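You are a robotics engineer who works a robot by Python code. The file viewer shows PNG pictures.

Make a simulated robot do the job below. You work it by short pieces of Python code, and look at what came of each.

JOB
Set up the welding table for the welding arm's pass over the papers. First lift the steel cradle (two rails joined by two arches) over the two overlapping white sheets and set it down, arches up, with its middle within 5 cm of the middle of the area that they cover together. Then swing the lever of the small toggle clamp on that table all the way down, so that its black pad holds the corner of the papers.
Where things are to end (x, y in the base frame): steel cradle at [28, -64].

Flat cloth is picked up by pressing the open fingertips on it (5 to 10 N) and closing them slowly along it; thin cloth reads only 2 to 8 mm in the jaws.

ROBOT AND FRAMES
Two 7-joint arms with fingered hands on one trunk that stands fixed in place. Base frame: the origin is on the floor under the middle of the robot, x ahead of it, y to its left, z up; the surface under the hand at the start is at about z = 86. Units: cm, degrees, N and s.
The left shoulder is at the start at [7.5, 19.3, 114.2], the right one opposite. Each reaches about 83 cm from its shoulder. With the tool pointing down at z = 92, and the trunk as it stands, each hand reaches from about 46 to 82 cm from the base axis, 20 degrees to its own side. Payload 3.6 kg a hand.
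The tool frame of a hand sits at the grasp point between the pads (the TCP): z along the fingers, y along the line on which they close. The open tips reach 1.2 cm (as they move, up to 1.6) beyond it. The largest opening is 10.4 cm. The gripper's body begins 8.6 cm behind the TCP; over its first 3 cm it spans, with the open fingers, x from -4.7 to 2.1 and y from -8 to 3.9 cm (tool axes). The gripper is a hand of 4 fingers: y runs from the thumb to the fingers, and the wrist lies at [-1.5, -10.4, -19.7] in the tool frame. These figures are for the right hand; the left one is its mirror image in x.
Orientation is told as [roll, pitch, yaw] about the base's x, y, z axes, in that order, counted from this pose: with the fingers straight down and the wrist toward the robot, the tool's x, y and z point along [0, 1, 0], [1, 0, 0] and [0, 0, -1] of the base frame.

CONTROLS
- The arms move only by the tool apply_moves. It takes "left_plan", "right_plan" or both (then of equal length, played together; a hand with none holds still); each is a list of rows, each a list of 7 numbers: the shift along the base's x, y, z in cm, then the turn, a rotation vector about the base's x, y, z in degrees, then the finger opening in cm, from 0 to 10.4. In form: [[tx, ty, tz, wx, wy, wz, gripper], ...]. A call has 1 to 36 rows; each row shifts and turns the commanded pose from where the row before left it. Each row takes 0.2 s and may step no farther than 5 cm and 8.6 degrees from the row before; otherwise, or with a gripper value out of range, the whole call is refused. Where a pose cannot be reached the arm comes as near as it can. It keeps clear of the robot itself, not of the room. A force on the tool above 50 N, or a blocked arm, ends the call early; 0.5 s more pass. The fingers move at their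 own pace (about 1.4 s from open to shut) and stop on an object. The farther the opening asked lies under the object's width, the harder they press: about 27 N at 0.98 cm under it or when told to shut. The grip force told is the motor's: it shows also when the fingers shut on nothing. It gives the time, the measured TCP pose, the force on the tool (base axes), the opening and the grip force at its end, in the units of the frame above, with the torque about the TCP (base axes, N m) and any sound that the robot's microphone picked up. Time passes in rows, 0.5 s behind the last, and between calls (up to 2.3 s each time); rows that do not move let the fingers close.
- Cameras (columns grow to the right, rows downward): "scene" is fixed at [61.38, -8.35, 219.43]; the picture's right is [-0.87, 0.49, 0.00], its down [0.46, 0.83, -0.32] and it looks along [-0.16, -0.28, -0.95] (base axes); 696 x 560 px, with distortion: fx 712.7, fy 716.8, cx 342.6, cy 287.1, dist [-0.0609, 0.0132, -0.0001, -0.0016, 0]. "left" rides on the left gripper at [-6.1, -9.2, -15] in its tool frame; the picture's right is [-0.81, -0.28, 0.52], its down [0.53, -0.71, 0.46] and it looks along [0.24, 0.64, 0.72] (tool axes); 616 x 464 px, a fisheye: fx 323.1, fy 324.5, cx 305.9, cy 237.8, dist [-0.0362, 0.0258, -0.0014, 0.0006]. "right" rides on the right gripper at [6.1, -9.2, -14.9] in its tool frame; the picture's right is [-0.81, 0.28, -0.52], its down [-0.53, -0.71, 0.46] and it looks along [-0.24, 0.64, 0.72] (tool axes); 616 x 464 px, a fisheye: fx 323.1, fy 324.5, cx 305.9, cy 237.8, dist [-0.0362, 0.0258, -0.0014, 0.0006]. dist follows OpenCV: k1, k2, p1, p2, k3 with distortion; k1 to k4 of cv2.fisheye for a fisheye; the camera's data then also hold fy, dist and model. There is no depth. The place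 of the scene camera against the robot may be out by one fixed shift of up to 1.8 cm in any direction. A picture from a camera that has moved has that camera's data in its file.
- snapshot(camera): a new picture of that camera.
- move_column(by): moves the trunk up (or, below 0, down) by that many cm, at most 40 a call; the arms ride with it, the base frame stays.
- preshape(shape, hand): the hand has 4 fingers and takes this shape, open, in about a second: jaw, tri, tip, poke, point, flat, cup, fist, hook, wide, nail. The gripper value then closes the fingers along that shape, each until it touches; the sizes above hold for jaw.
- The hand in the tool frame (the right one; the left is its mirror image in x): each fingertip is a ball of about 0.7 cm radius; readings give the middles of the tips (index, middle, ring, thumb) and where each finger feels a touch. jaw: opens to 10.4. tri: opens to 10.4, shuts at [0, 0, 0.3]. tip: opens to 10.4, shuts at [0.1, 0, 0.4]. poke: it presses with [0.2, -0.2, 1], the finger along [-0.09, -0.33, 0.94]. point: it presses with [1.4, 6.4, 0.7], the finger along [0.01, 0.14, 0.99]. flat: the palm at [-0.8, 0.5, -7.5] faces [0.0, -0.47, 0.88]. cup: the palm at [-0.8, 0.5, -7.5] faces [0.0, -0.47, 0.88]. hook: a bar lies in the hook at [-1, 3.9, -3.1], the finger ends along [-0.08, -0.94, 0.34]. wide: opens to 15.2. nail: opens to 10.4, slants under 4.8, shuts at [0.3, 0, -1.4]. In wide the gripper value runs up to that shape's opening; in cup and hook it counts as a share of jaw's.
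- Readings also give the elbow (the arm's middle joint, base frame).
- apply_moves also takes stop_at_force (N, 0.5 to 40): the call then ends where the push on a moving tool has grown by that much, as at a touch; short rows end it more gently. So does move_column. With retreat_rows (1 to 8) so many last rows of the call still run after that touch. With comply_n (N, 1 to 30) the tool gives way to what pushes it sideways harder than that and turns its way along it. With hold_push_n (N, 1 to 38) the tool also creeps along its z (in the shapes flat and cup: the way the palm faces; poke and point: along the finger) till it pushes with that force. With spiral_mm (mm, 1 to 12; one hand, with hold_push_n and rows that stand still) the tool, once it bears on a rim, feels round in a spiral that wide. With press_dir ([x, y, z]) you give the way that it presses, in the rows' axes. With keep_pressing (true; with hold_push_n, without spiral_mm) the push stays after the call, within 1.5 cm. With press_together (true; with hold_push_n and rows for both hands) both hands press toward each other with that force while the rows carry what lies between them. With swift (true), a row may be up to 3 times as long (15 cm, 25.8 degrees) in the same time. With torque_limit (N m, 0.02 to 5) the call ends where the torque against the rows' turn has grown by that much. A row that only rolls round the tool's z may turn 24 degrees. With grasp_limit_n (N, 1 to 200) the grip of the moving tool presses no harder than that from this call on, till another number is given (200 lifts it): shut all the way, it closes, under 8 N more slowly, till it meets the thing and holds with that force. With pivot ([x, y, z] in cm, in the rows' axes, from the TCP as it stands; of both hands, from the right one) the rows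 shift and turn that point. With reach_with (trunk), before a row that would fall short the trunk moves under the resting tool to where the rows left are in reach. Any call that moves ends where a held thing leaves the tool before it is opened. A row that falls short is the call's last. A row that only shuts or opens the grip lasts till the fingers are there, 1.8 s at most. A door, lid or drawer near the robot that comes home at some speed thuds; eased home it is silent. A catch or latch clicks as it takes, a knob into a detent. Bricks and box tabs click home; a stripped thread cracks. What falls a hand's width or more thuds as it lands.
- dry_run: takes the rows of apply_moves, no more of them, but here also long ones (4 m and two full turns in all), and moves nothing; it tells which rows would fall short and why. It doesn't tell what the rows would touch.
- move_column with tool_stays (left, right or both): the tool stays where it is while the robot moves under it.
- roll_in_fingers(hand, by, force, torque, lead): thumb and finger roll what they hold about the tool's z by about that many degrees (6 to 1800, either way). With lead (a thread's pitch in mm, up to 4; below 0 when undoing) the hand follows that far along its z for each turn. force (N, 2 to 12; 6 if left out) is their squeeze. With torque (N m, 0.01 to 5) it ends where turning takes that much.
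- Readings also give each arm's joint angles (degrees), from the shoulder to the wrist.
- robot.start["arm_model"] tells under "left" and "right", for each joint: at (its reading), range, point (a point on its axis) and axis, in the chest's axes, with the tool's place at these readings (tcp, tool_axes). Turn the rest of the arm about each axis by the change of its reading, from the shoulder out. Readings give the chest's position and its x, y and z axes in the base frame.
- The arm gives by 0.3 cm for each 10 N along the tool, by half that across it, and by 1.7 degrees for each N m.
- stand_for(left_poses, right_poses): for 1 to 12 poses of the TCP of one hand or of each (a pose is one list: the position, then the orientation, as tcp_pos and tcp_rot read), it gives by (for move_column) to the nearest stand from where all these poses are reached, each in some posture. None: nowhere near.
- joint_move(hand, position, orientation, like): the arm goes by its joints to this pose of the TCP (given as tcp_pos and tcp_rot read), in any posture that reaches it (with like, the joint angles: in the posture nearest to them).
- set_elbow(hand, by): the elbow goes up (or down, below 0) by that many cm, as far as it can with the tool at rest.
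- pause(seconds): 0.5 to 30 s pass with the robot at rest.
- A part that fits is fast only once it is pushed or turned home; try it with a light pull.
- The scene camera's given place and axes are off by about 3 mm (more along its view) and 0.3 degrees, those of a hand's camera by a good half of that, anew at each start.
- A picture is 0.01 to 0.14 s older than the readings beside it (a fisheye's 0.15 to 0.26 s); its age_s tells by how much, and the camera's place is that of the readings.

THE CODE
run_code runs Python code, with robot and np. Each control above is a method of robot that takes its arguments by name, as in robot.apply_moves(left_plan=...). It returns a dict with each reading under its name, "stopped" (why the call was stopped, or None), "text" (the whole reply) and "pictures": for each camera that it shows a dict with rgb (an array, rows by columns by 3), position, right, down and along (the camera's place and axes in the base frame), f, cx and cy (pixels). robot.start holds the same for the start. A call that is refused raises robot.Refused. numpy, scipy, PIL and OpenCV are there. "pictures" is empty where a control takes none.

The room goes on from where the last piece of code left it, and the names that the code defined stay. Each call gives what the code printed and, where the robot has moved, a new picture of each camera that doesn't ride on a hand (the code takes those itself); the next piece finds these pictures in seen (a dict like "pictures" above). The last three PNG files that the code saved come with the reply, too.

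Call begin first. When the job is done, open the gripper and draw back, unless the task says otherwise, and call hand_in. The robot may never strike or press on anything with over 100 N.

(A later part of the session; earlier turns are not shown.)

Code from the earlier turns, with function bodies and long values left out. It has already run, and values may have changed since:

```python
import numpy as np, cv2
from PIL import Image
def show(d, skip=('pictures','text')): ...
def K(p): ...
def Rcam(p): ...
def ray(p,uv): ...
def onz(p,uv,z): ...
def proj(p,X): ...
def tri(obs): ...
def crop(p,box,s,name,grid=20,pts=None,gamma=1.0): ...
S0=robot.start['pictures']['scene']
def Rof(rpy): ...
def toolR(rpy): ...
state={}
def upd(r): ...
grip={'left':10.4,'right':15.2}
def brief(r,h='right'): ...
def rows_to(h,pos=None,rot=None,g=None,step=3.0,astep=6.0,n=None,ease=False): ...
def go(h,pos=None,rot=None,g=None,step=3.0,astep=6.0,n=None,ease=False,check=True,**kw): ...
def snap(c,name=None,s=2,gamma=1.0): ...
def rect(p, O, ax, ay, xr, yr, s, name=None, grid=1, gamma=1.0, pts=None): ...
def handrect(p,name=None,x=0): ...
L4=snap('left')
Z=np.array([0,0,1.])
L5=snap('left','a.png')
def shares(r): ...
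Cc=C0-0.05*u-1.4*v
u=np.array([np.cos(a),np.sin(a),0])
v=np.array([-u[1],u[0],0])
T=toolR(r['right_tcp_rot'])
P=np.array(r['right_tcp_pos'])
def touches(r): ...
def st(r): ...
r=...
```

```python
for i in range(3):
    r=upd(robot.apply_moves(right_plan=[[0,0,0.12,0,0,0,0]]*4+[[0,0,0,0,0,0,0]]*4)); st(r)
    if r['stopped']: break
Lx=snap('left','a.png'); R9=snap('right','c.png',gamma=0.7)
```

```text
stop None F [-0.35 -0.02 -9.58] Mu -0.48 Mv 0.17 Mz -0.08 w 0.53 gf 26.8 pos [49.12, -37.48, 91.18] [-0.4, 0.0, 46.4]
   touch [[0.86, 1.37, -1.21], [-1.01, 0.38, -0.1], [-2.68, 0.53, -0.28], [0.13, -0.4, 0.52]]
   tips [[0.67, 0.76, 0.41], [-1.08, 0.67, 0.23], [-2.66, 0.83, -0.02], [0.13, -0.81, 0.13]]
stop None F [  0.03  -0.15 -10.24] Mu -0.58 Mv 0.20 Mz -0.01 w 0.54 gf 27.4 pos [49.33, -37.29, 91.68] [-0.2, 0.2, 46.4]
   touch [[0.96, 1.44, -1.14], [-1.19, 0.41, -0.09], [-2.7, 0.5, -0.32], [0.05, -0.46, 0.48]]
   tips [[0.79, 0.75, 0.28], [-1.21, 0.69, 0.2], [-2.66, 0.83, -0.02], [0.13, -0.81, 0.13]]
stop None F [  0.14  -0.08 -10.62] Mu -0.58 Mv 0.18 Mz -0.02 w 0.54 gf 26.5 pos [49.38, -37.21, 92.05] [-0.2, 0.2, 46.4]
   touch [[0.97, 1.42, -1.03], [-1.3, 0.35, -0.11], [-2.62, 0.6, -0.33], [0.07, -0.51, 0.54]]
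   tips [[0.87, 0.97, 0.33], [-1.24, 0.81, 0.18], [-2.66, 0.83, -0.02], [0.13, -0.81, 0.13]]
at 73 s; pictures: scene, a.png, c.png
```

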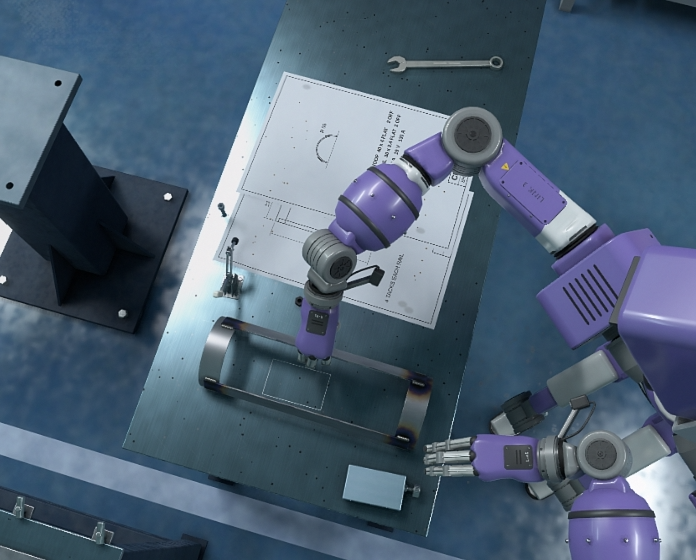

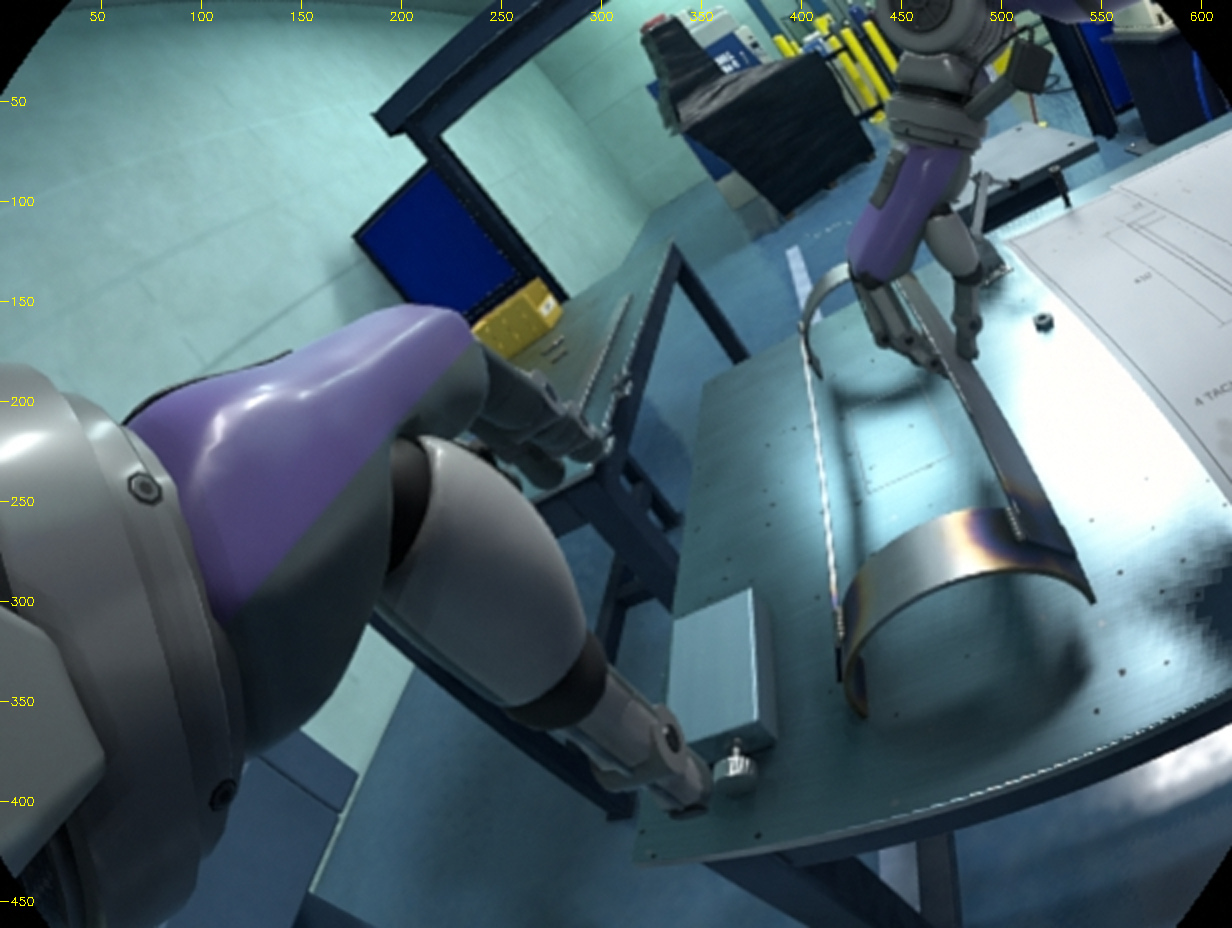

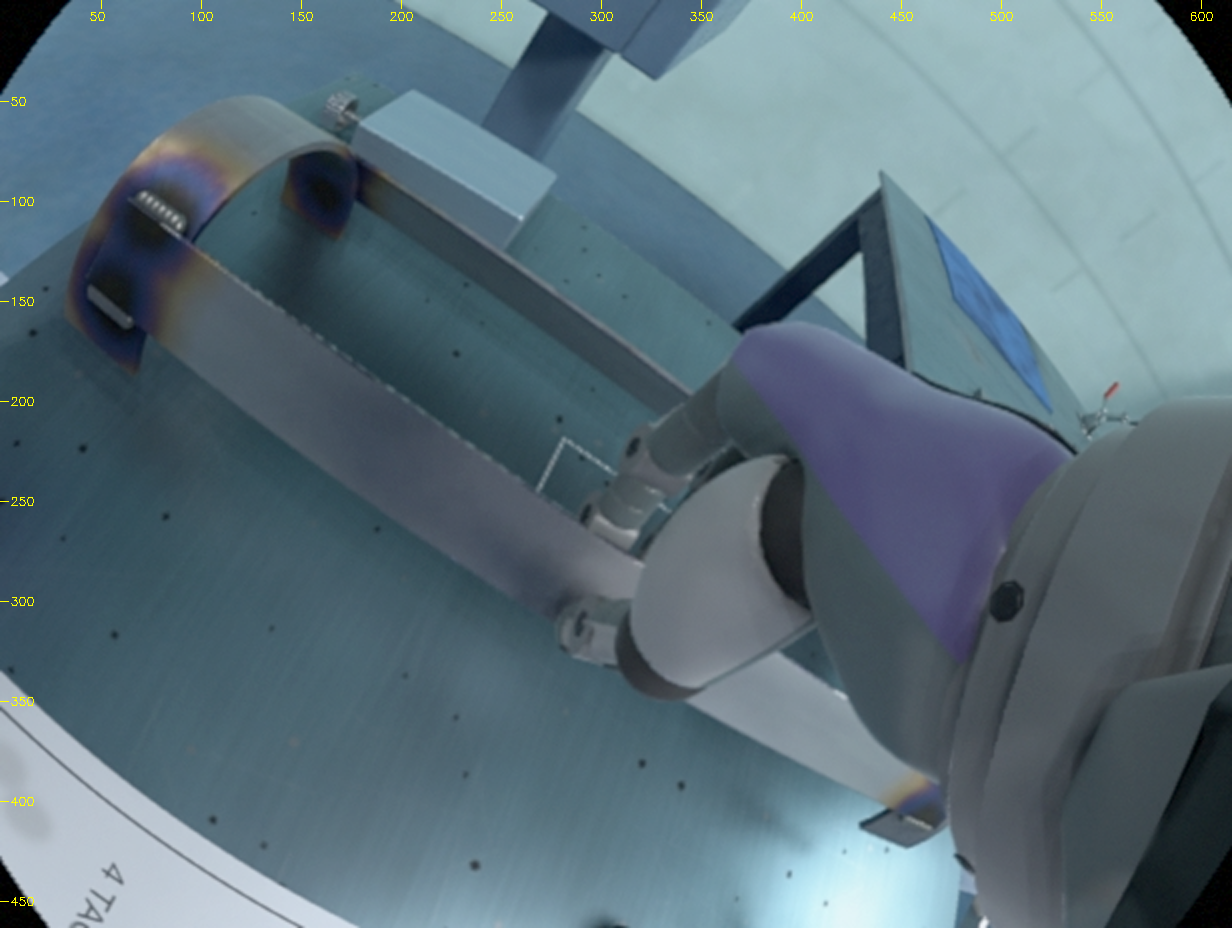

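```python
for i in range(4):
    r=upd(robot.apply_moves(right_plan=[[0,0,0.12,0,0,0,0]]*4+[[0,0,0,0,0,0,0]]*4)); st(r)
    if r['stopped']: break
Lx=snap('left','a.png'); R10=snap('right','c.png',gamma=0.7)
```

```text
stop None F [ -0.32   0.11 -11.13] Mu -0.58 Mv 0.20 Mz -0.01 w 0.51 gf 27.0 pos [49.29, -37.28, 92.61] [-0.2, 0.3, 46.4]
   touch [[0.27, 1.38, -0.87], [-0.96, 0.4, -0.01], [-2.56, 0.24, -0.31], [-0.15, -0.61, 0.58]]
   tips [[0.16, 1.06, 0.29], [-1.07, 0.73, 0.28], [-2.73, 0.58, -0.03], [-0.04, -0.84, 0.25]]
stop None F [  0.26  -0.1  -11.03] Mu -0.58 Mv 0.21 Mz -0.20 w 0.54 gf 26.8 pos [49.33, -37.29, 93.04] [-0.4, 0.3, 46.5]
   touch [[0.51, 1.39, -0.97], [-1.05, 0.37, -0.09], [-2.68, 0.3, -0.43], [0.01, -0.73, 0.56]]
   tips [[0.41, 1.02, 0.34], [-1.07, 0.73, 0.28], [-2.83, 0.59, -0.15], [0.06, -0.94, 0.16]]
stop None F [  0.18  -0.05 -11.49] Mu -0.69 Mv 0.09 Mz -0.02 w 0.62 gf 27.6 pos [49.36, -37.33, 93.6] [-0.3, 0.0, 46.5]
   touch [[0.58, 1.39, -0.83], [-1.12, 0.5, -0.1], [-2.78, 0.65, -0.43], [-0.27, -0.73, 0.7]]
   tips [[0.42, 0.95, 0.33], [-1.01, 0.76, 0.18], [-2.76, 0.93, -0.01], [-0.06, -0.95, 0.19]]
stop None F [ -0.19  -0.05 -11.28] Mu -0.68 Mv 0.10 Mz 0.00 w 0.6 gf 27.1 pos [49.32, -37.4, 94.04] [-0.3, 0.0, 46.5]
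   touch [[0.49, 1.38, -0.87], [-1.1, 0.46, -0.09], [-2.7, 0.53, -0.29], [-0.3, -0.75, 0.74]]
   tips [[0.41, 1.04, 0.36], [-1.01, 0.76, 0.18], [-2.77, 0.82, 0.03], [-0.06, -0.95, 0.19]]
at 80 s; pictures: scene, a.png, c.png
```

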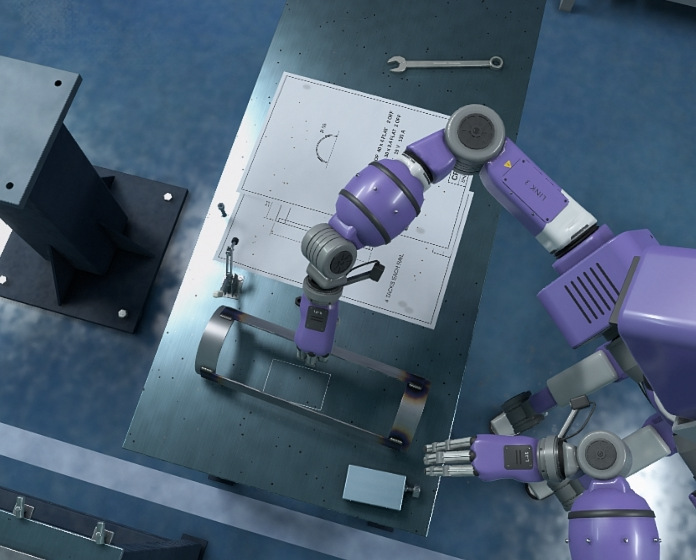

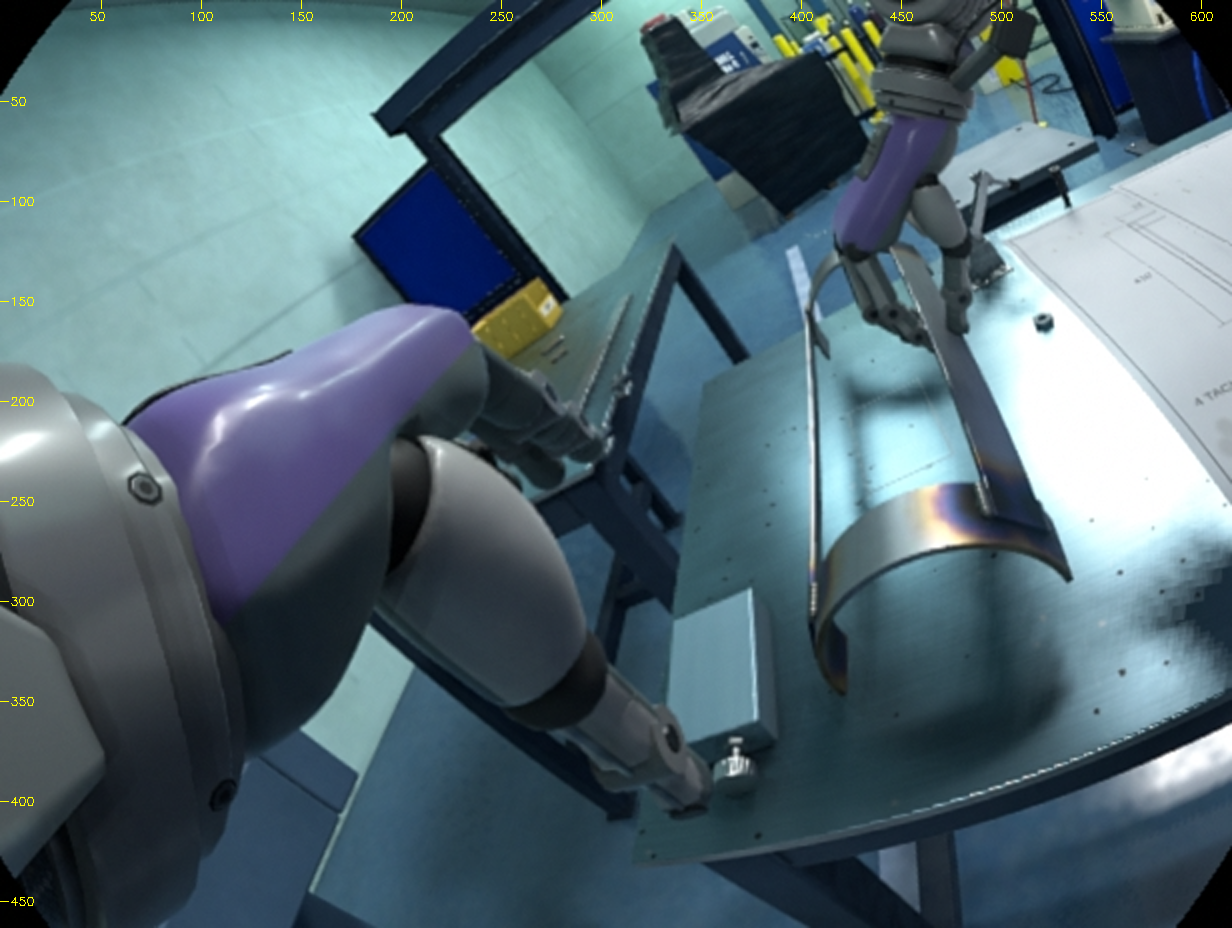

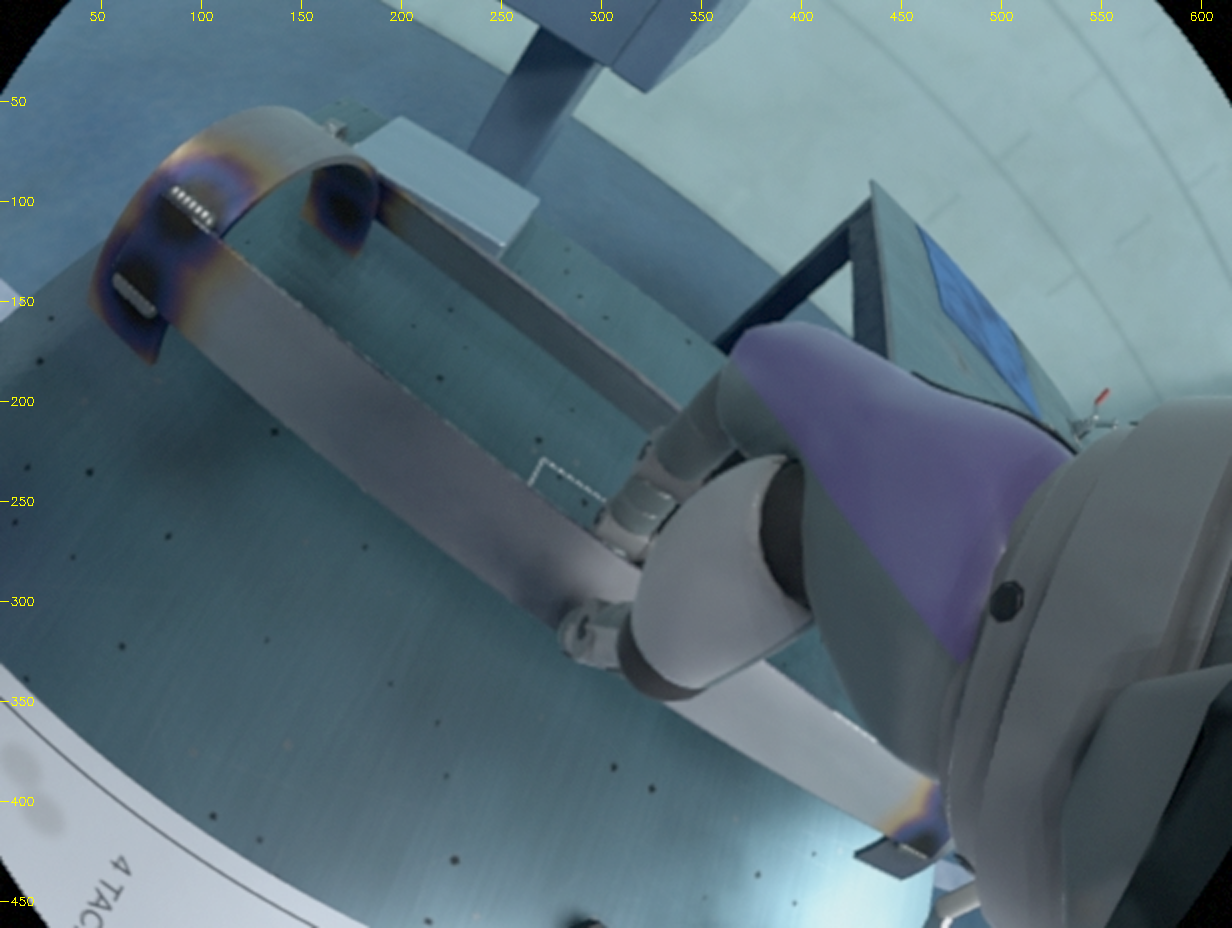

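```python
ps=[R10]
for i in range(3):
    r=upd(robot.pause(seconds=1.5)); st(r); ps.append(snap('right'))
ims=[]
for p in ps:
    a=cv2.resize(p['rgb'][40:260,30:250],None,fx=3,fy=3,interpolation=cv2.INTER_CUBIC); a=(255*(a/255.)**0.7).astype(np.uint8)
    for k in range(0,660,60):
        cv2.line(a,(k,0),(k,660),(255,255,0),1); cv2.line(a,(0,k),(660,k),(255,255,0),1)
    ims.append(a)
Image.fromarray(np.vstack([np.hstack(ims[:2]),np.hstack(ims[2:])])).save('a.png')
```

```text
stop None F [ -0.02  -0.06 -11.25] Mu -0.69 Mv 0.11 Mz 0.02 w 0.61 gf 26.8 pos [49.32, -37.4, 94.04] [-0.3, -0.1, 46.5]
   touch [[0.55, 1.4, -0.82], [-1.09, 0.49, -0.13], [-2.84, 0.47, -0.26], [-0.3, -0.81, 0.65]]
   tips [[0.41, 1.04, 0.36], [-1.01, 0.76, 0.18], [-2.78, 0.73, 0.0], [0.02, -0.86, 0.17]]
stop None F [  0.    -0.09 -10.94] Mu -0.64 Mv 0.06 Mz 0.18 w 0.54 gf 26.8 pos [49.31, -37.39, 94.05] [-0.4, -0.2, 46.5]
   touch [[0.88, 1.22, -0.79], [-1.09, 0.47, -0.08], [-2.85, 0.7, -0.43], [-0.13, -0.74, 0.63]]
   tips [[0.67, 0.93, 0.33], [-1.01, 0.76, 0.18], [-2.86, 0.95, 0.0], [0.07, -1.06, 0.3]]
stop None F [ -0.09   0.07 -11.43] Mu -0.66 Mv 0.09 Mz 0.00 w 0.57 gf 27.0 pos [49.32, -37.4, 94.04] [-0.4, -0.2, 46.5]
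   touch [[0.76, 1.29, -0.78], [-1.07, 0.46, -0.08], [-2.77, 0.45, -0.36], [-0.18, -0.78, 0.68]]
   tips [[0.63, 0.99, 0.38], [-1.01, 0.76, 0.18], [-2.73, 0.79, 0.04], [0.14, -0.87, 0.21]]
at 84 s; pictures: scene, a.png
```

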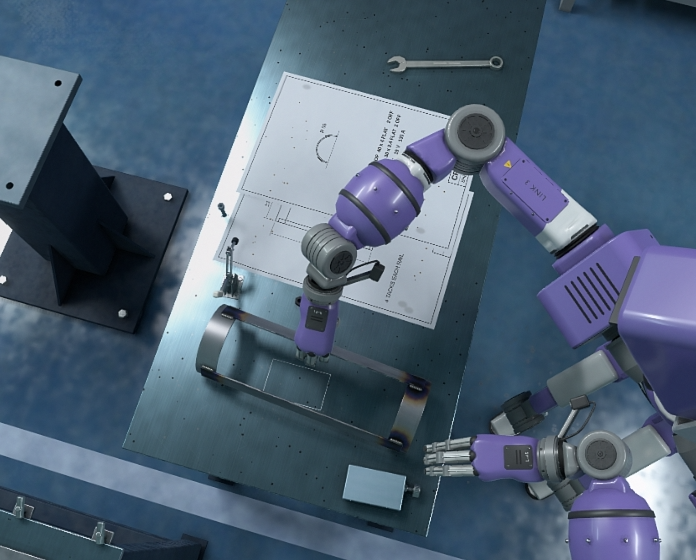

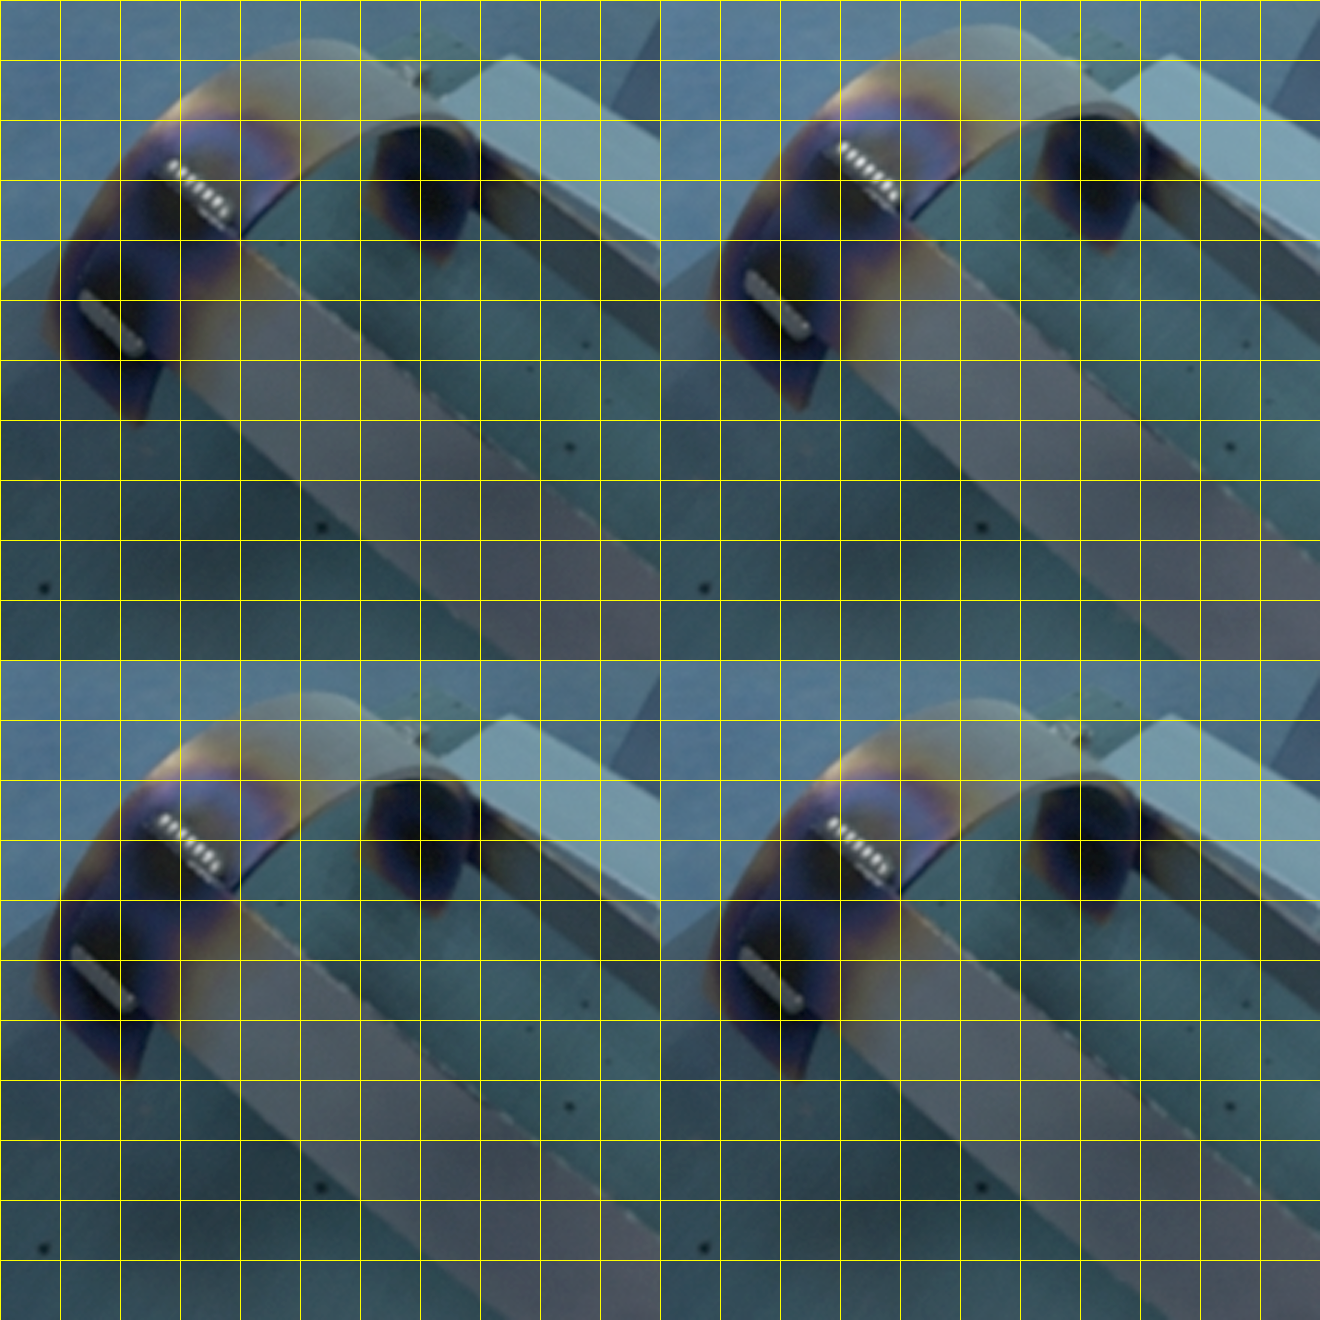

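```python
Sx=seen['scene']
crop(L5,(440,70,560,180),9,'a.png',10)
crop(L4,(420,70,540,180),9,'b.png',10)
crop(Sx,(180,290,450,470),5,'c.png',20,gamma=0.8)
```

```text
at 84 s; pictures: a.png, b.png, c.png
```

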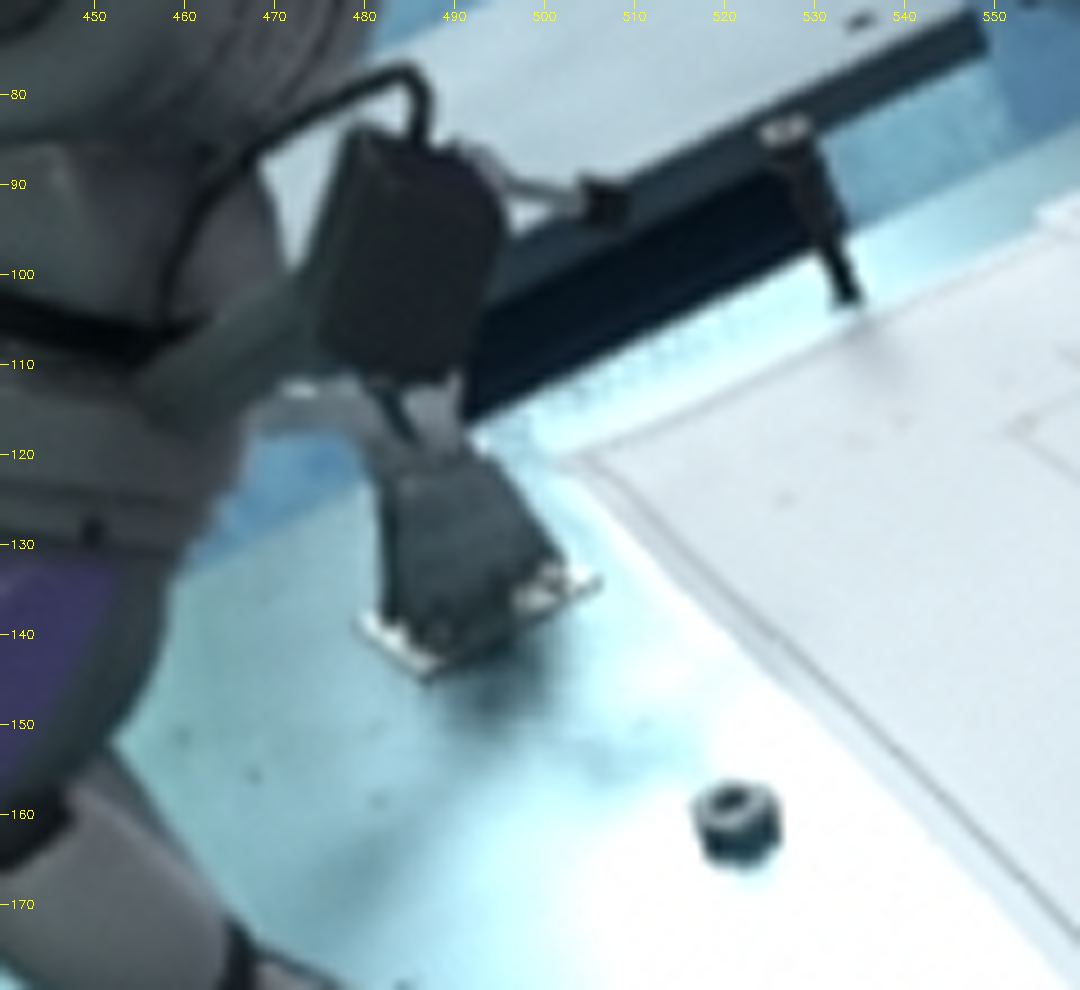

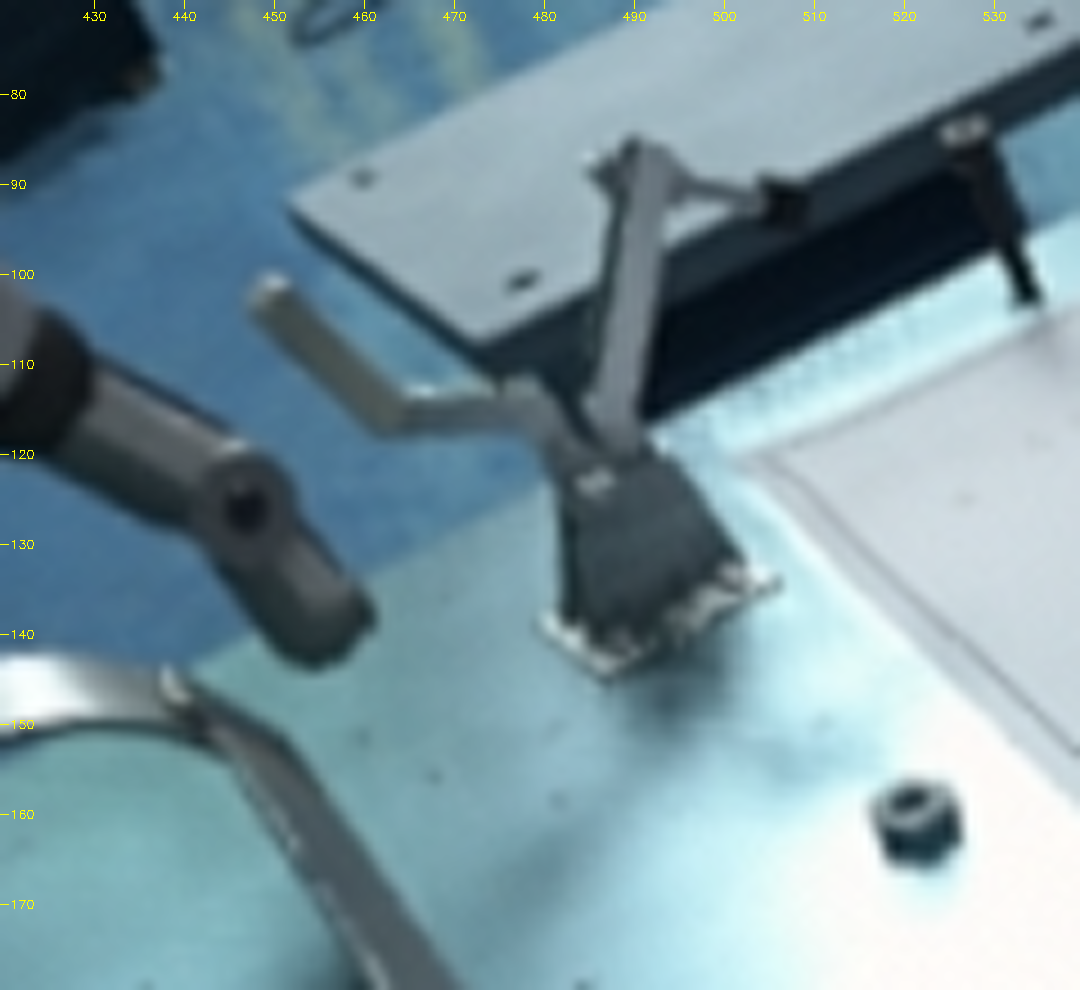

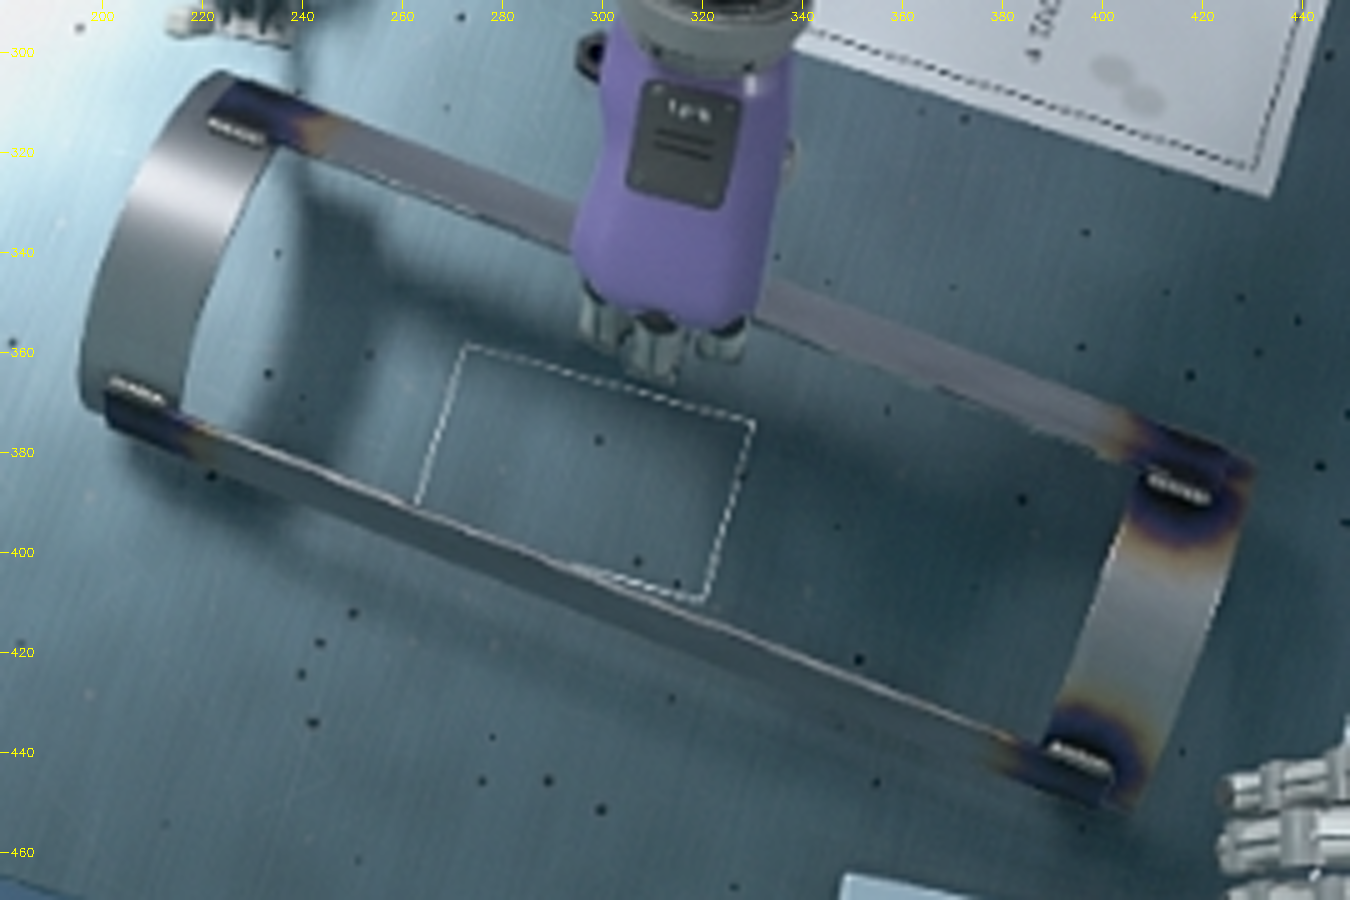

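```python
for n,a,b in [('lever',(215.5,294),(449.5,102)),('pad',(234.5,240.5),(506,92)),('armtip',(228,249),(490,87)),('basec',(238,299),(487,145)),('bolt',(220.5,205),(526.5,84)),('nut',(299,300),(521,159))]:
    X,e=tri([(S0,a),(L4,b)]); print(n,X,e,'u %.1f v %.1f'%((X-Cc)@u,(X-Cc)@v))
from scipy.optimize import least_squares
beads={'W1':(-17.9,-4.93,5.05),'W2':(-17.9,4.93,5.05),'W3':(17.9,-4.93,5.05),'W4':(17.9,4.93,5.05)}
def fitpose(ob,x0):
    def f(x):
        Rm=Rof(x[3:]).as_matrix(); out=[]
        for p,k,uv in ob:
            X=x[:3]+Rm@np.array(beads[k]); d=ray(p,uv)[0]; o=np.array(p['position'])
            if p['model']!='fisheye': o=o+np.array([0.3,0.05,0])
            e=X-o; out+=list(e-d*(e@d))
        return np.array(out)
    s=least_squares(f,x0); return s.x,np.abs(s.fun).max()
x,e=fitpose([(Sx,'W1',(415.3,387.5)),(Sx,'W2',(395.5,441)),(Sx,'W3',(227,315.5)),(Sx,'W4',(207,367.5)),(Lx,'W1',(490,249)),(Lx,'W2',(406,298)),(ps[-1],'W1',(96.6,102.6))],np.r_[Cc+2*Z,-15,0,-47])
print(x,e)
Rm=Rof(x[3:]).as_matrix()
for c in [(-20,-6.6,0),(-20,6.6,0),(20,-6.6,0),(20,6.6,0)]:
    X=x[:3]+Rm@np.array(c); print(c,X,'u %.1f v %.1f'%((X-Cc)@u,(X-Cc)@v))
print(Rm.T@(np.array(state['right_tcp_pos'])-x[:3]))
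```

```text
lever [ 61.9  -54.52  97.16] [0.09, 0.09] u 21.0 v -9.7
pad [ 54.18 -63.67  93.52] [0.23, 0.23] u 21.7 v -21.6
armtip [ 56.12 -61.71  95.85] [0.21, 0.21] u 21.7 v -18.9
basec [ 58.58 -55.35  86.7 ] [0.15, 0.15] u 19.1 v -12.6
bolt [ 53.13 -72.89  91.06] [0.26, 0.26] u 27.3 v -29.0
nut [ 48.39 -49.09  87.38] [0.22, 0.22] u 7.4 v -15.1
[ 53.65 -34.24  89.51 -11.59  -1.67 -49.93] 0.2480402659237857
(-20, -6.6, 0) [ 35.8  -23.07  90.25] u -19.6 v -5.0
(-20, 6.6, 0) [ 45.75 -14.81  87.6 ] u -18.2 v 7.9
(20, -6.6, 0) [ 61.54 -53.67  91.42] u 20.1 v -9.3
(20, 6.6, 0) [ 71.49 -45.41  88.77] u 21.6 v 3.5
[-0.23 -6.15  3.37]
at 84 s; pictures: none, as the robot has not moved
```

```python
P0=np.array(state['right_tcp_pos'])
def smooth(n):
    t=np.linspace(0,1,n+1); return t**3*(10-15*t+6*t*t)
def rows_from(P,g,W=None):
    d=np.diff(P,axis=0); W=np.zeros_like(d) if W is None else W
    return [list(map(float,np.r_[a,b,g])) for a,b in zip(d,W)]
s=smooth(12)[:,None]
rows1=rows_from(s*(-6.5*u+1.6*Z),0)
s=smooth(26)[:,None]
rows2=rows_from(s*(-31*v),0)
print(robot.dry_run(right_plan=[list(map(float,np.r_[-6.5*u+1.6*Z,0,0,0,0])),list(map(float,np.r_[-31*v,0,0,0,0])),list(map(float,np.r_[9.5*u-9*v,0,0,0,0])),[0,0,-6.5,0,0,0,0]])['text'])
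r=upd(robot.apply_moves(right_plan=rows1)); st(r)
Lx=snap('left','a.png'); Rx=snap('right','c.png',gamma=0.7)
```

```text
every row is in reach
right fingertips at the last pose, as now bent (base frame): [[24.1, -67.2, 88.8], [25.2, -68.5, 89.0], [26.4, -69.7, 89.2], [23.1, -68.9, 89.0]]
stop None F [  0.7  -0.7 -11.2] Mu -0.68 Mv 0.07 Mz 0.02 w 0.6 gf 27.0 pos [44.57, -32.88, 95.81] [-0.2, 0.0, 46.4]
   touch [[0.73, 1.33, -0.66], [-1.08, 0.47, -0.03], [-2.76, 0.51, -0.3], [-0.26, -0.72, 0.72]]
   tips [[0.63, 0.99, 0.38], [-1.01, 0.76, 0.18], [-2.73, 0.79, 0.04], [0.04, -0.93, 0.22]]
at 87 s; pictures: scene, a.png, c.png
```

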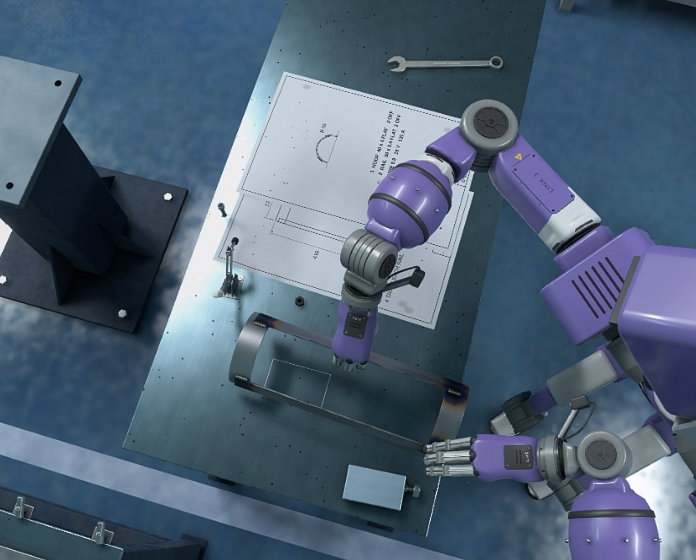

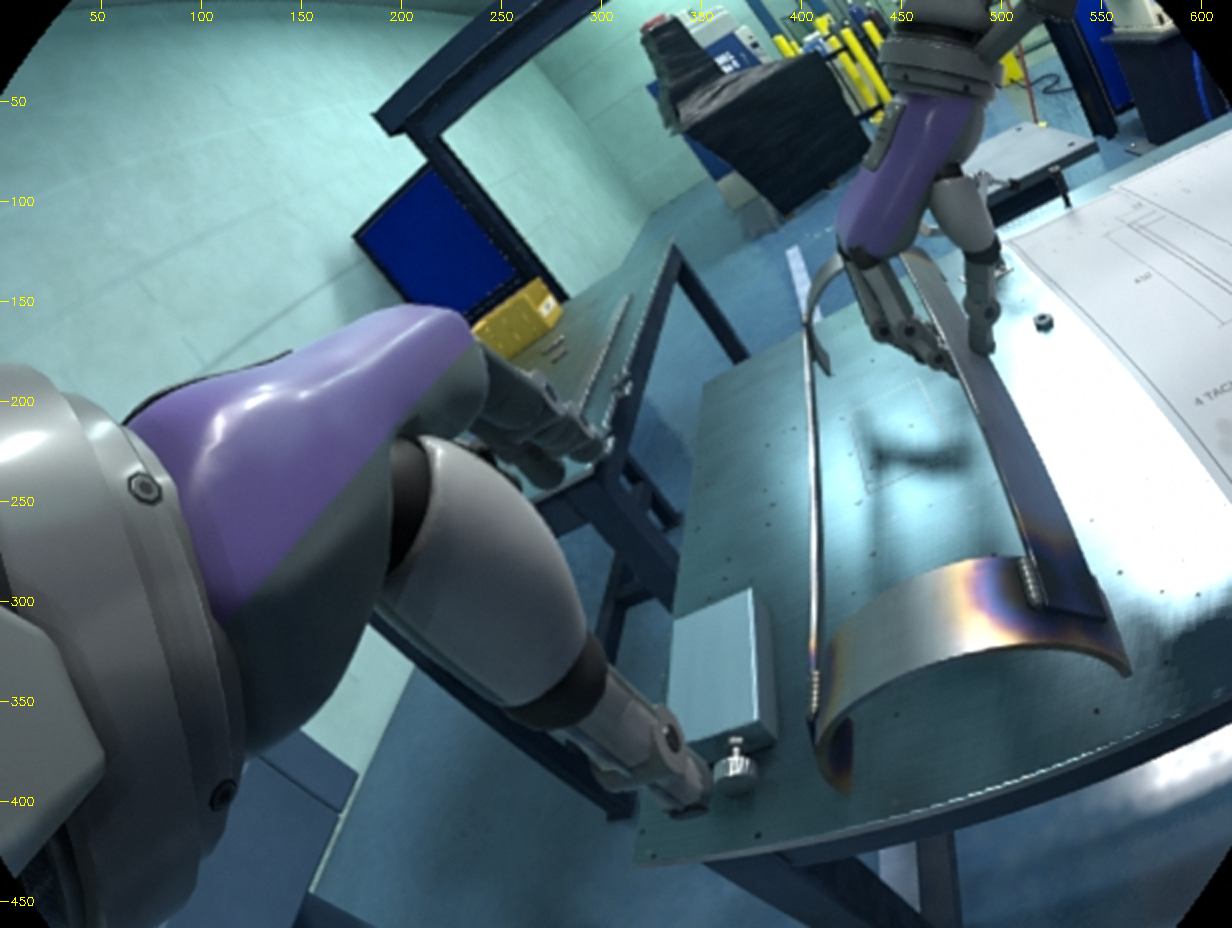

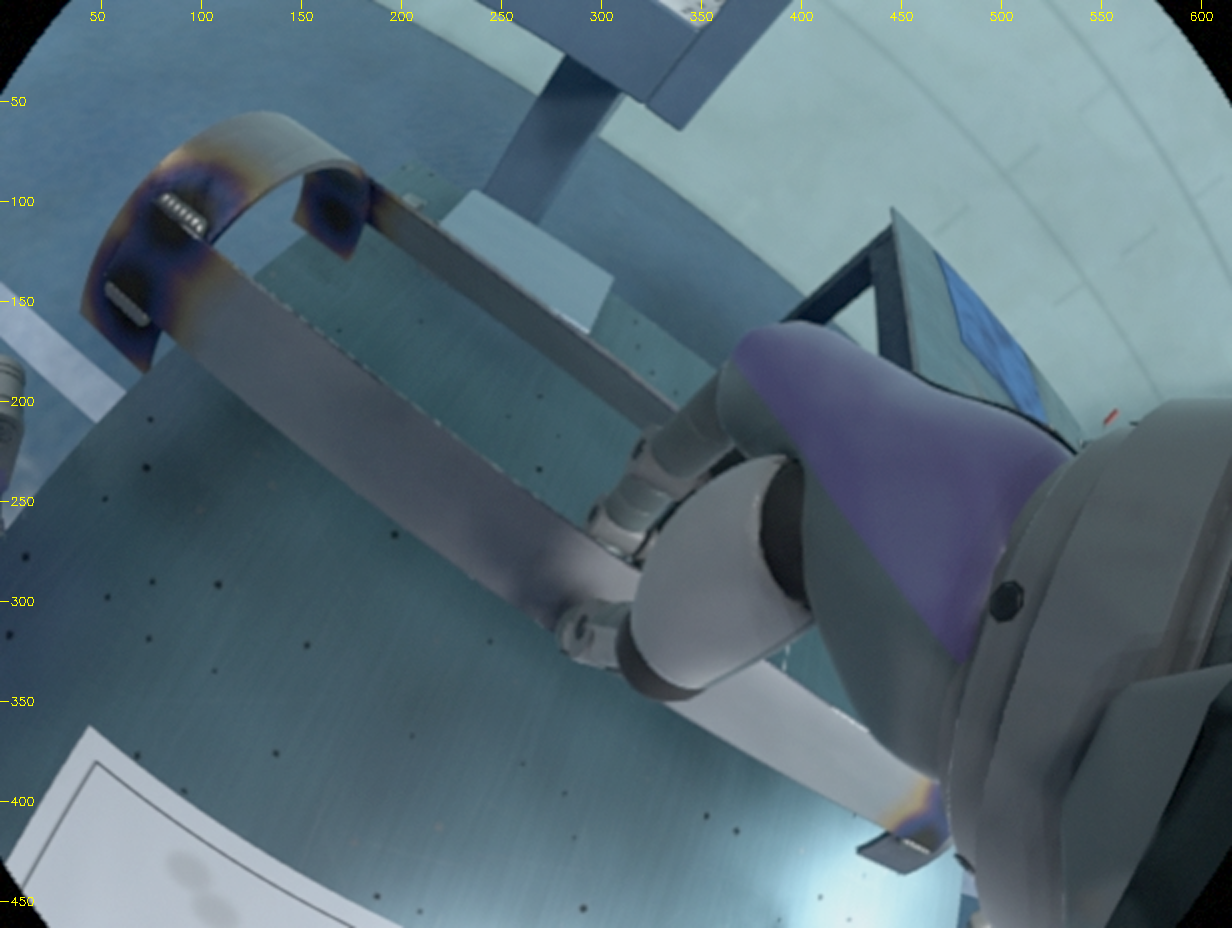

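```python
P1=np.array(state['right_tcp_pos']); Gt=np.array([23.2,-67.9,P1[2]])
D=Gt-P1; du,dv=D@u,D@v; print(du,dv)
t=np.linspace(0,1,35); mj=lambda t:(lambda q:q**3*(10-15*q+6*q*q))(np.clip(t,0,1))
P=np.outer(mj(t),dv*v)+np.outer(mj((t-0.55)/0.45),du*u)+np.outer(mj((t-0.6)/0.4),-1.5*Z)
r=upd(robot.apply_moves(right_plan=rows_from(P,0))); st(r)
Lx=snap('left','a.png'); Rx=snap('right','c.png',gamma=0.7)
```

```text
8.744894127824113 -40.08246657446554
stop None F [ -0.4   0.  -11.8] Mu -0.64 Mv 0.08 Mz -0.04 w 0.56 gf 26.9 pos [23.22, -67.99, 94.17] [-0.2, 0.0, 46.4]
   touch [[0.8, 1.2, -0.71], [-1.18, 0.51, -0.14], [-2.63, 0.4, -0.35], [-0.11, -0.8, 0.68]]
   tips [[0.73, 0.84, 0.25], [-1.01, 0.76, 0.18], [-2.65, 0.88, -0.01], [0.04, -0.93, 0.22]]
at 94 s; pictures: scene, a.png, c.png
```

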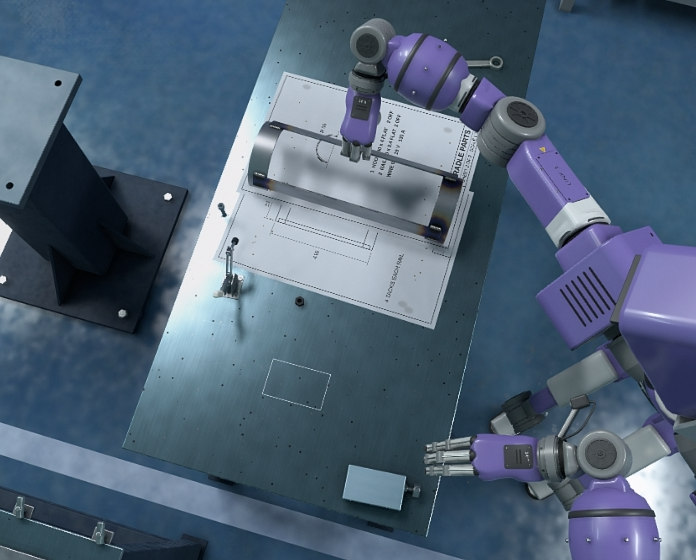

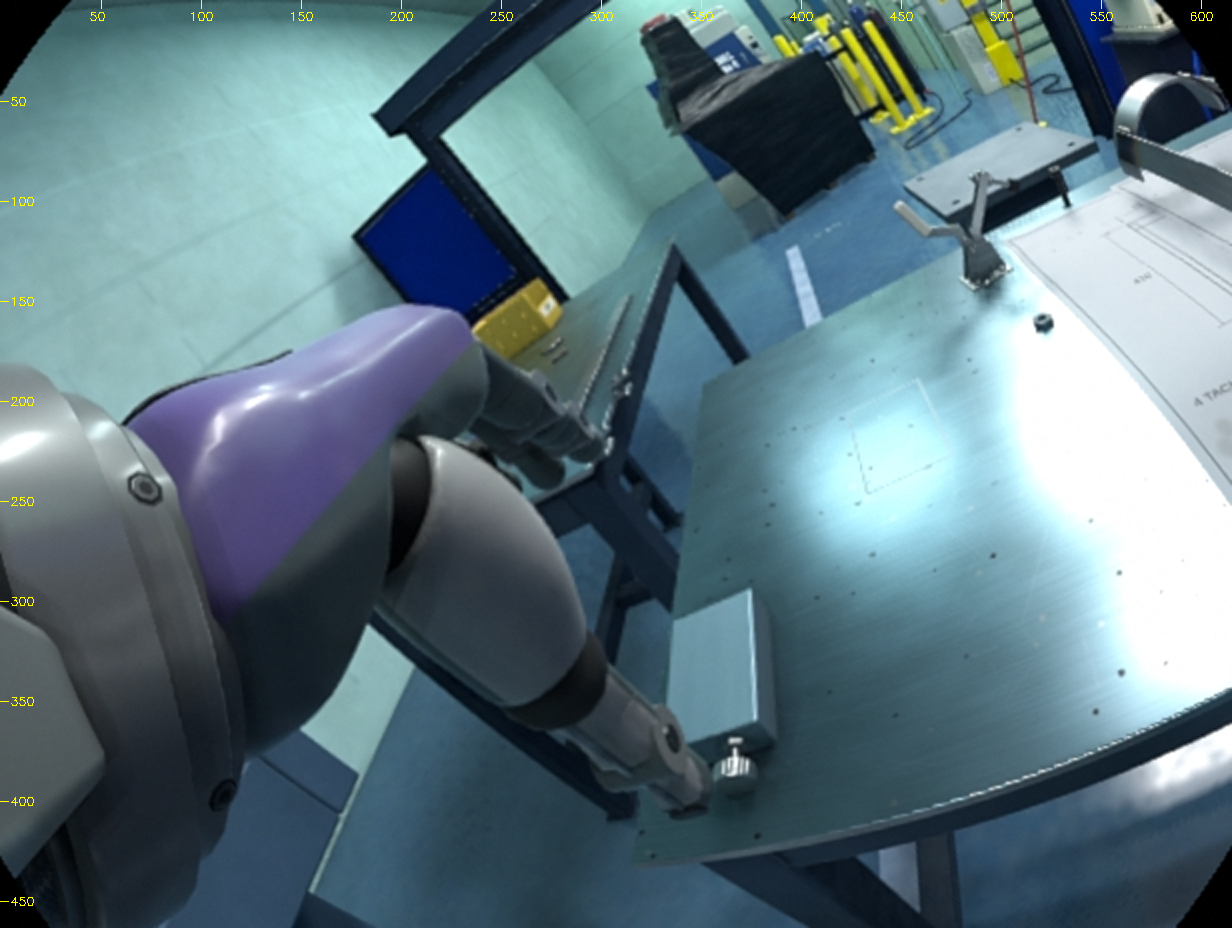

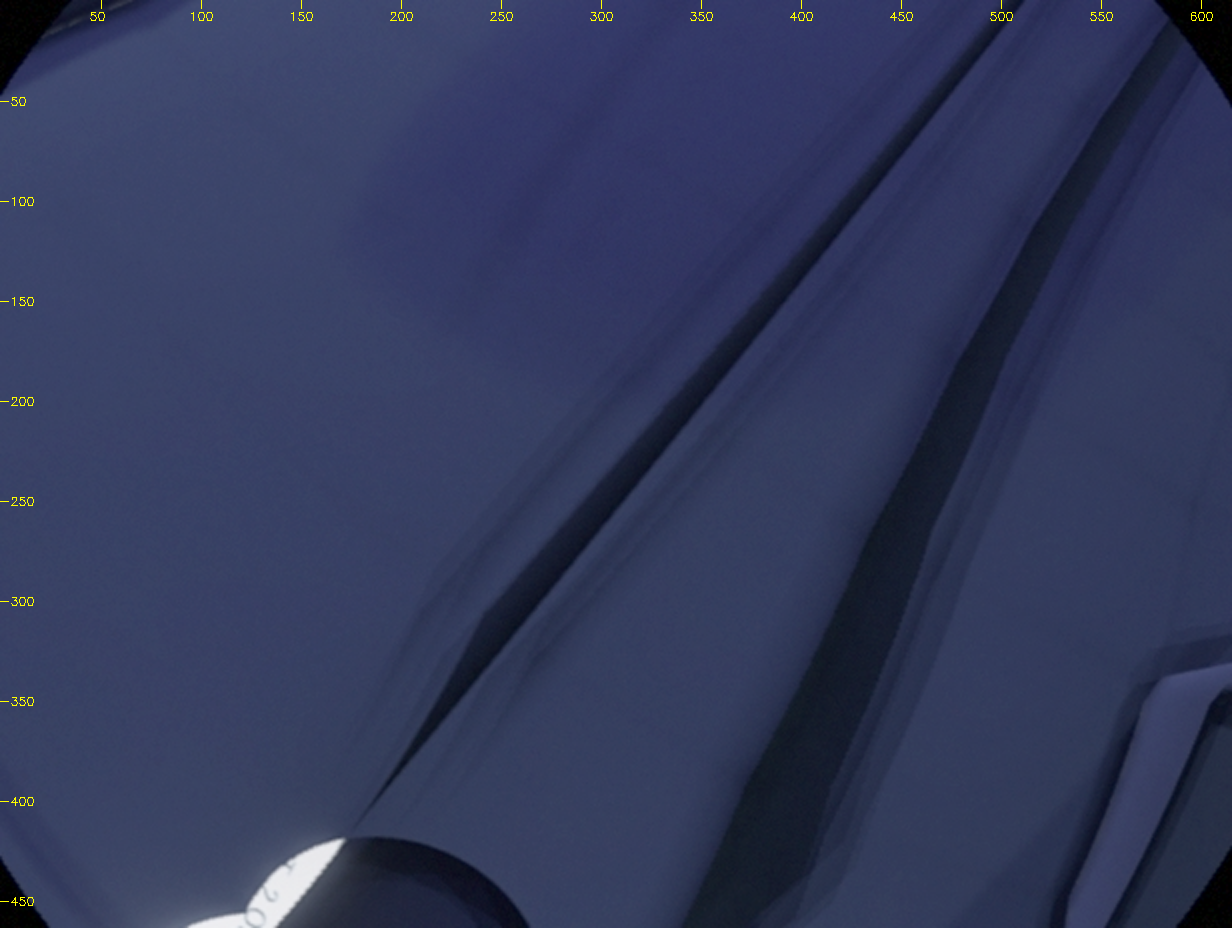

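```python
print(r['right_joint angles'],r['right_elbow'],r['chest position'],Rx['position'])
Sx=seen['scene']
crop(Sx,(220,90,490,270),5,'c.png',20,gamma=0.8)
crop(Lx,(520,10,616,130),8,'a.png',10,gamma=0.8)
```

```text
[-22.6, 77.6, 72.5, 43.1, 107.4, -105.3, -98.3] [4.77, -50.52, 111.16] [5.76, -0.01, 115.38] [ 12.52 -70.42 109.  ]
at 94 s; pictures: c.png, a.png
```

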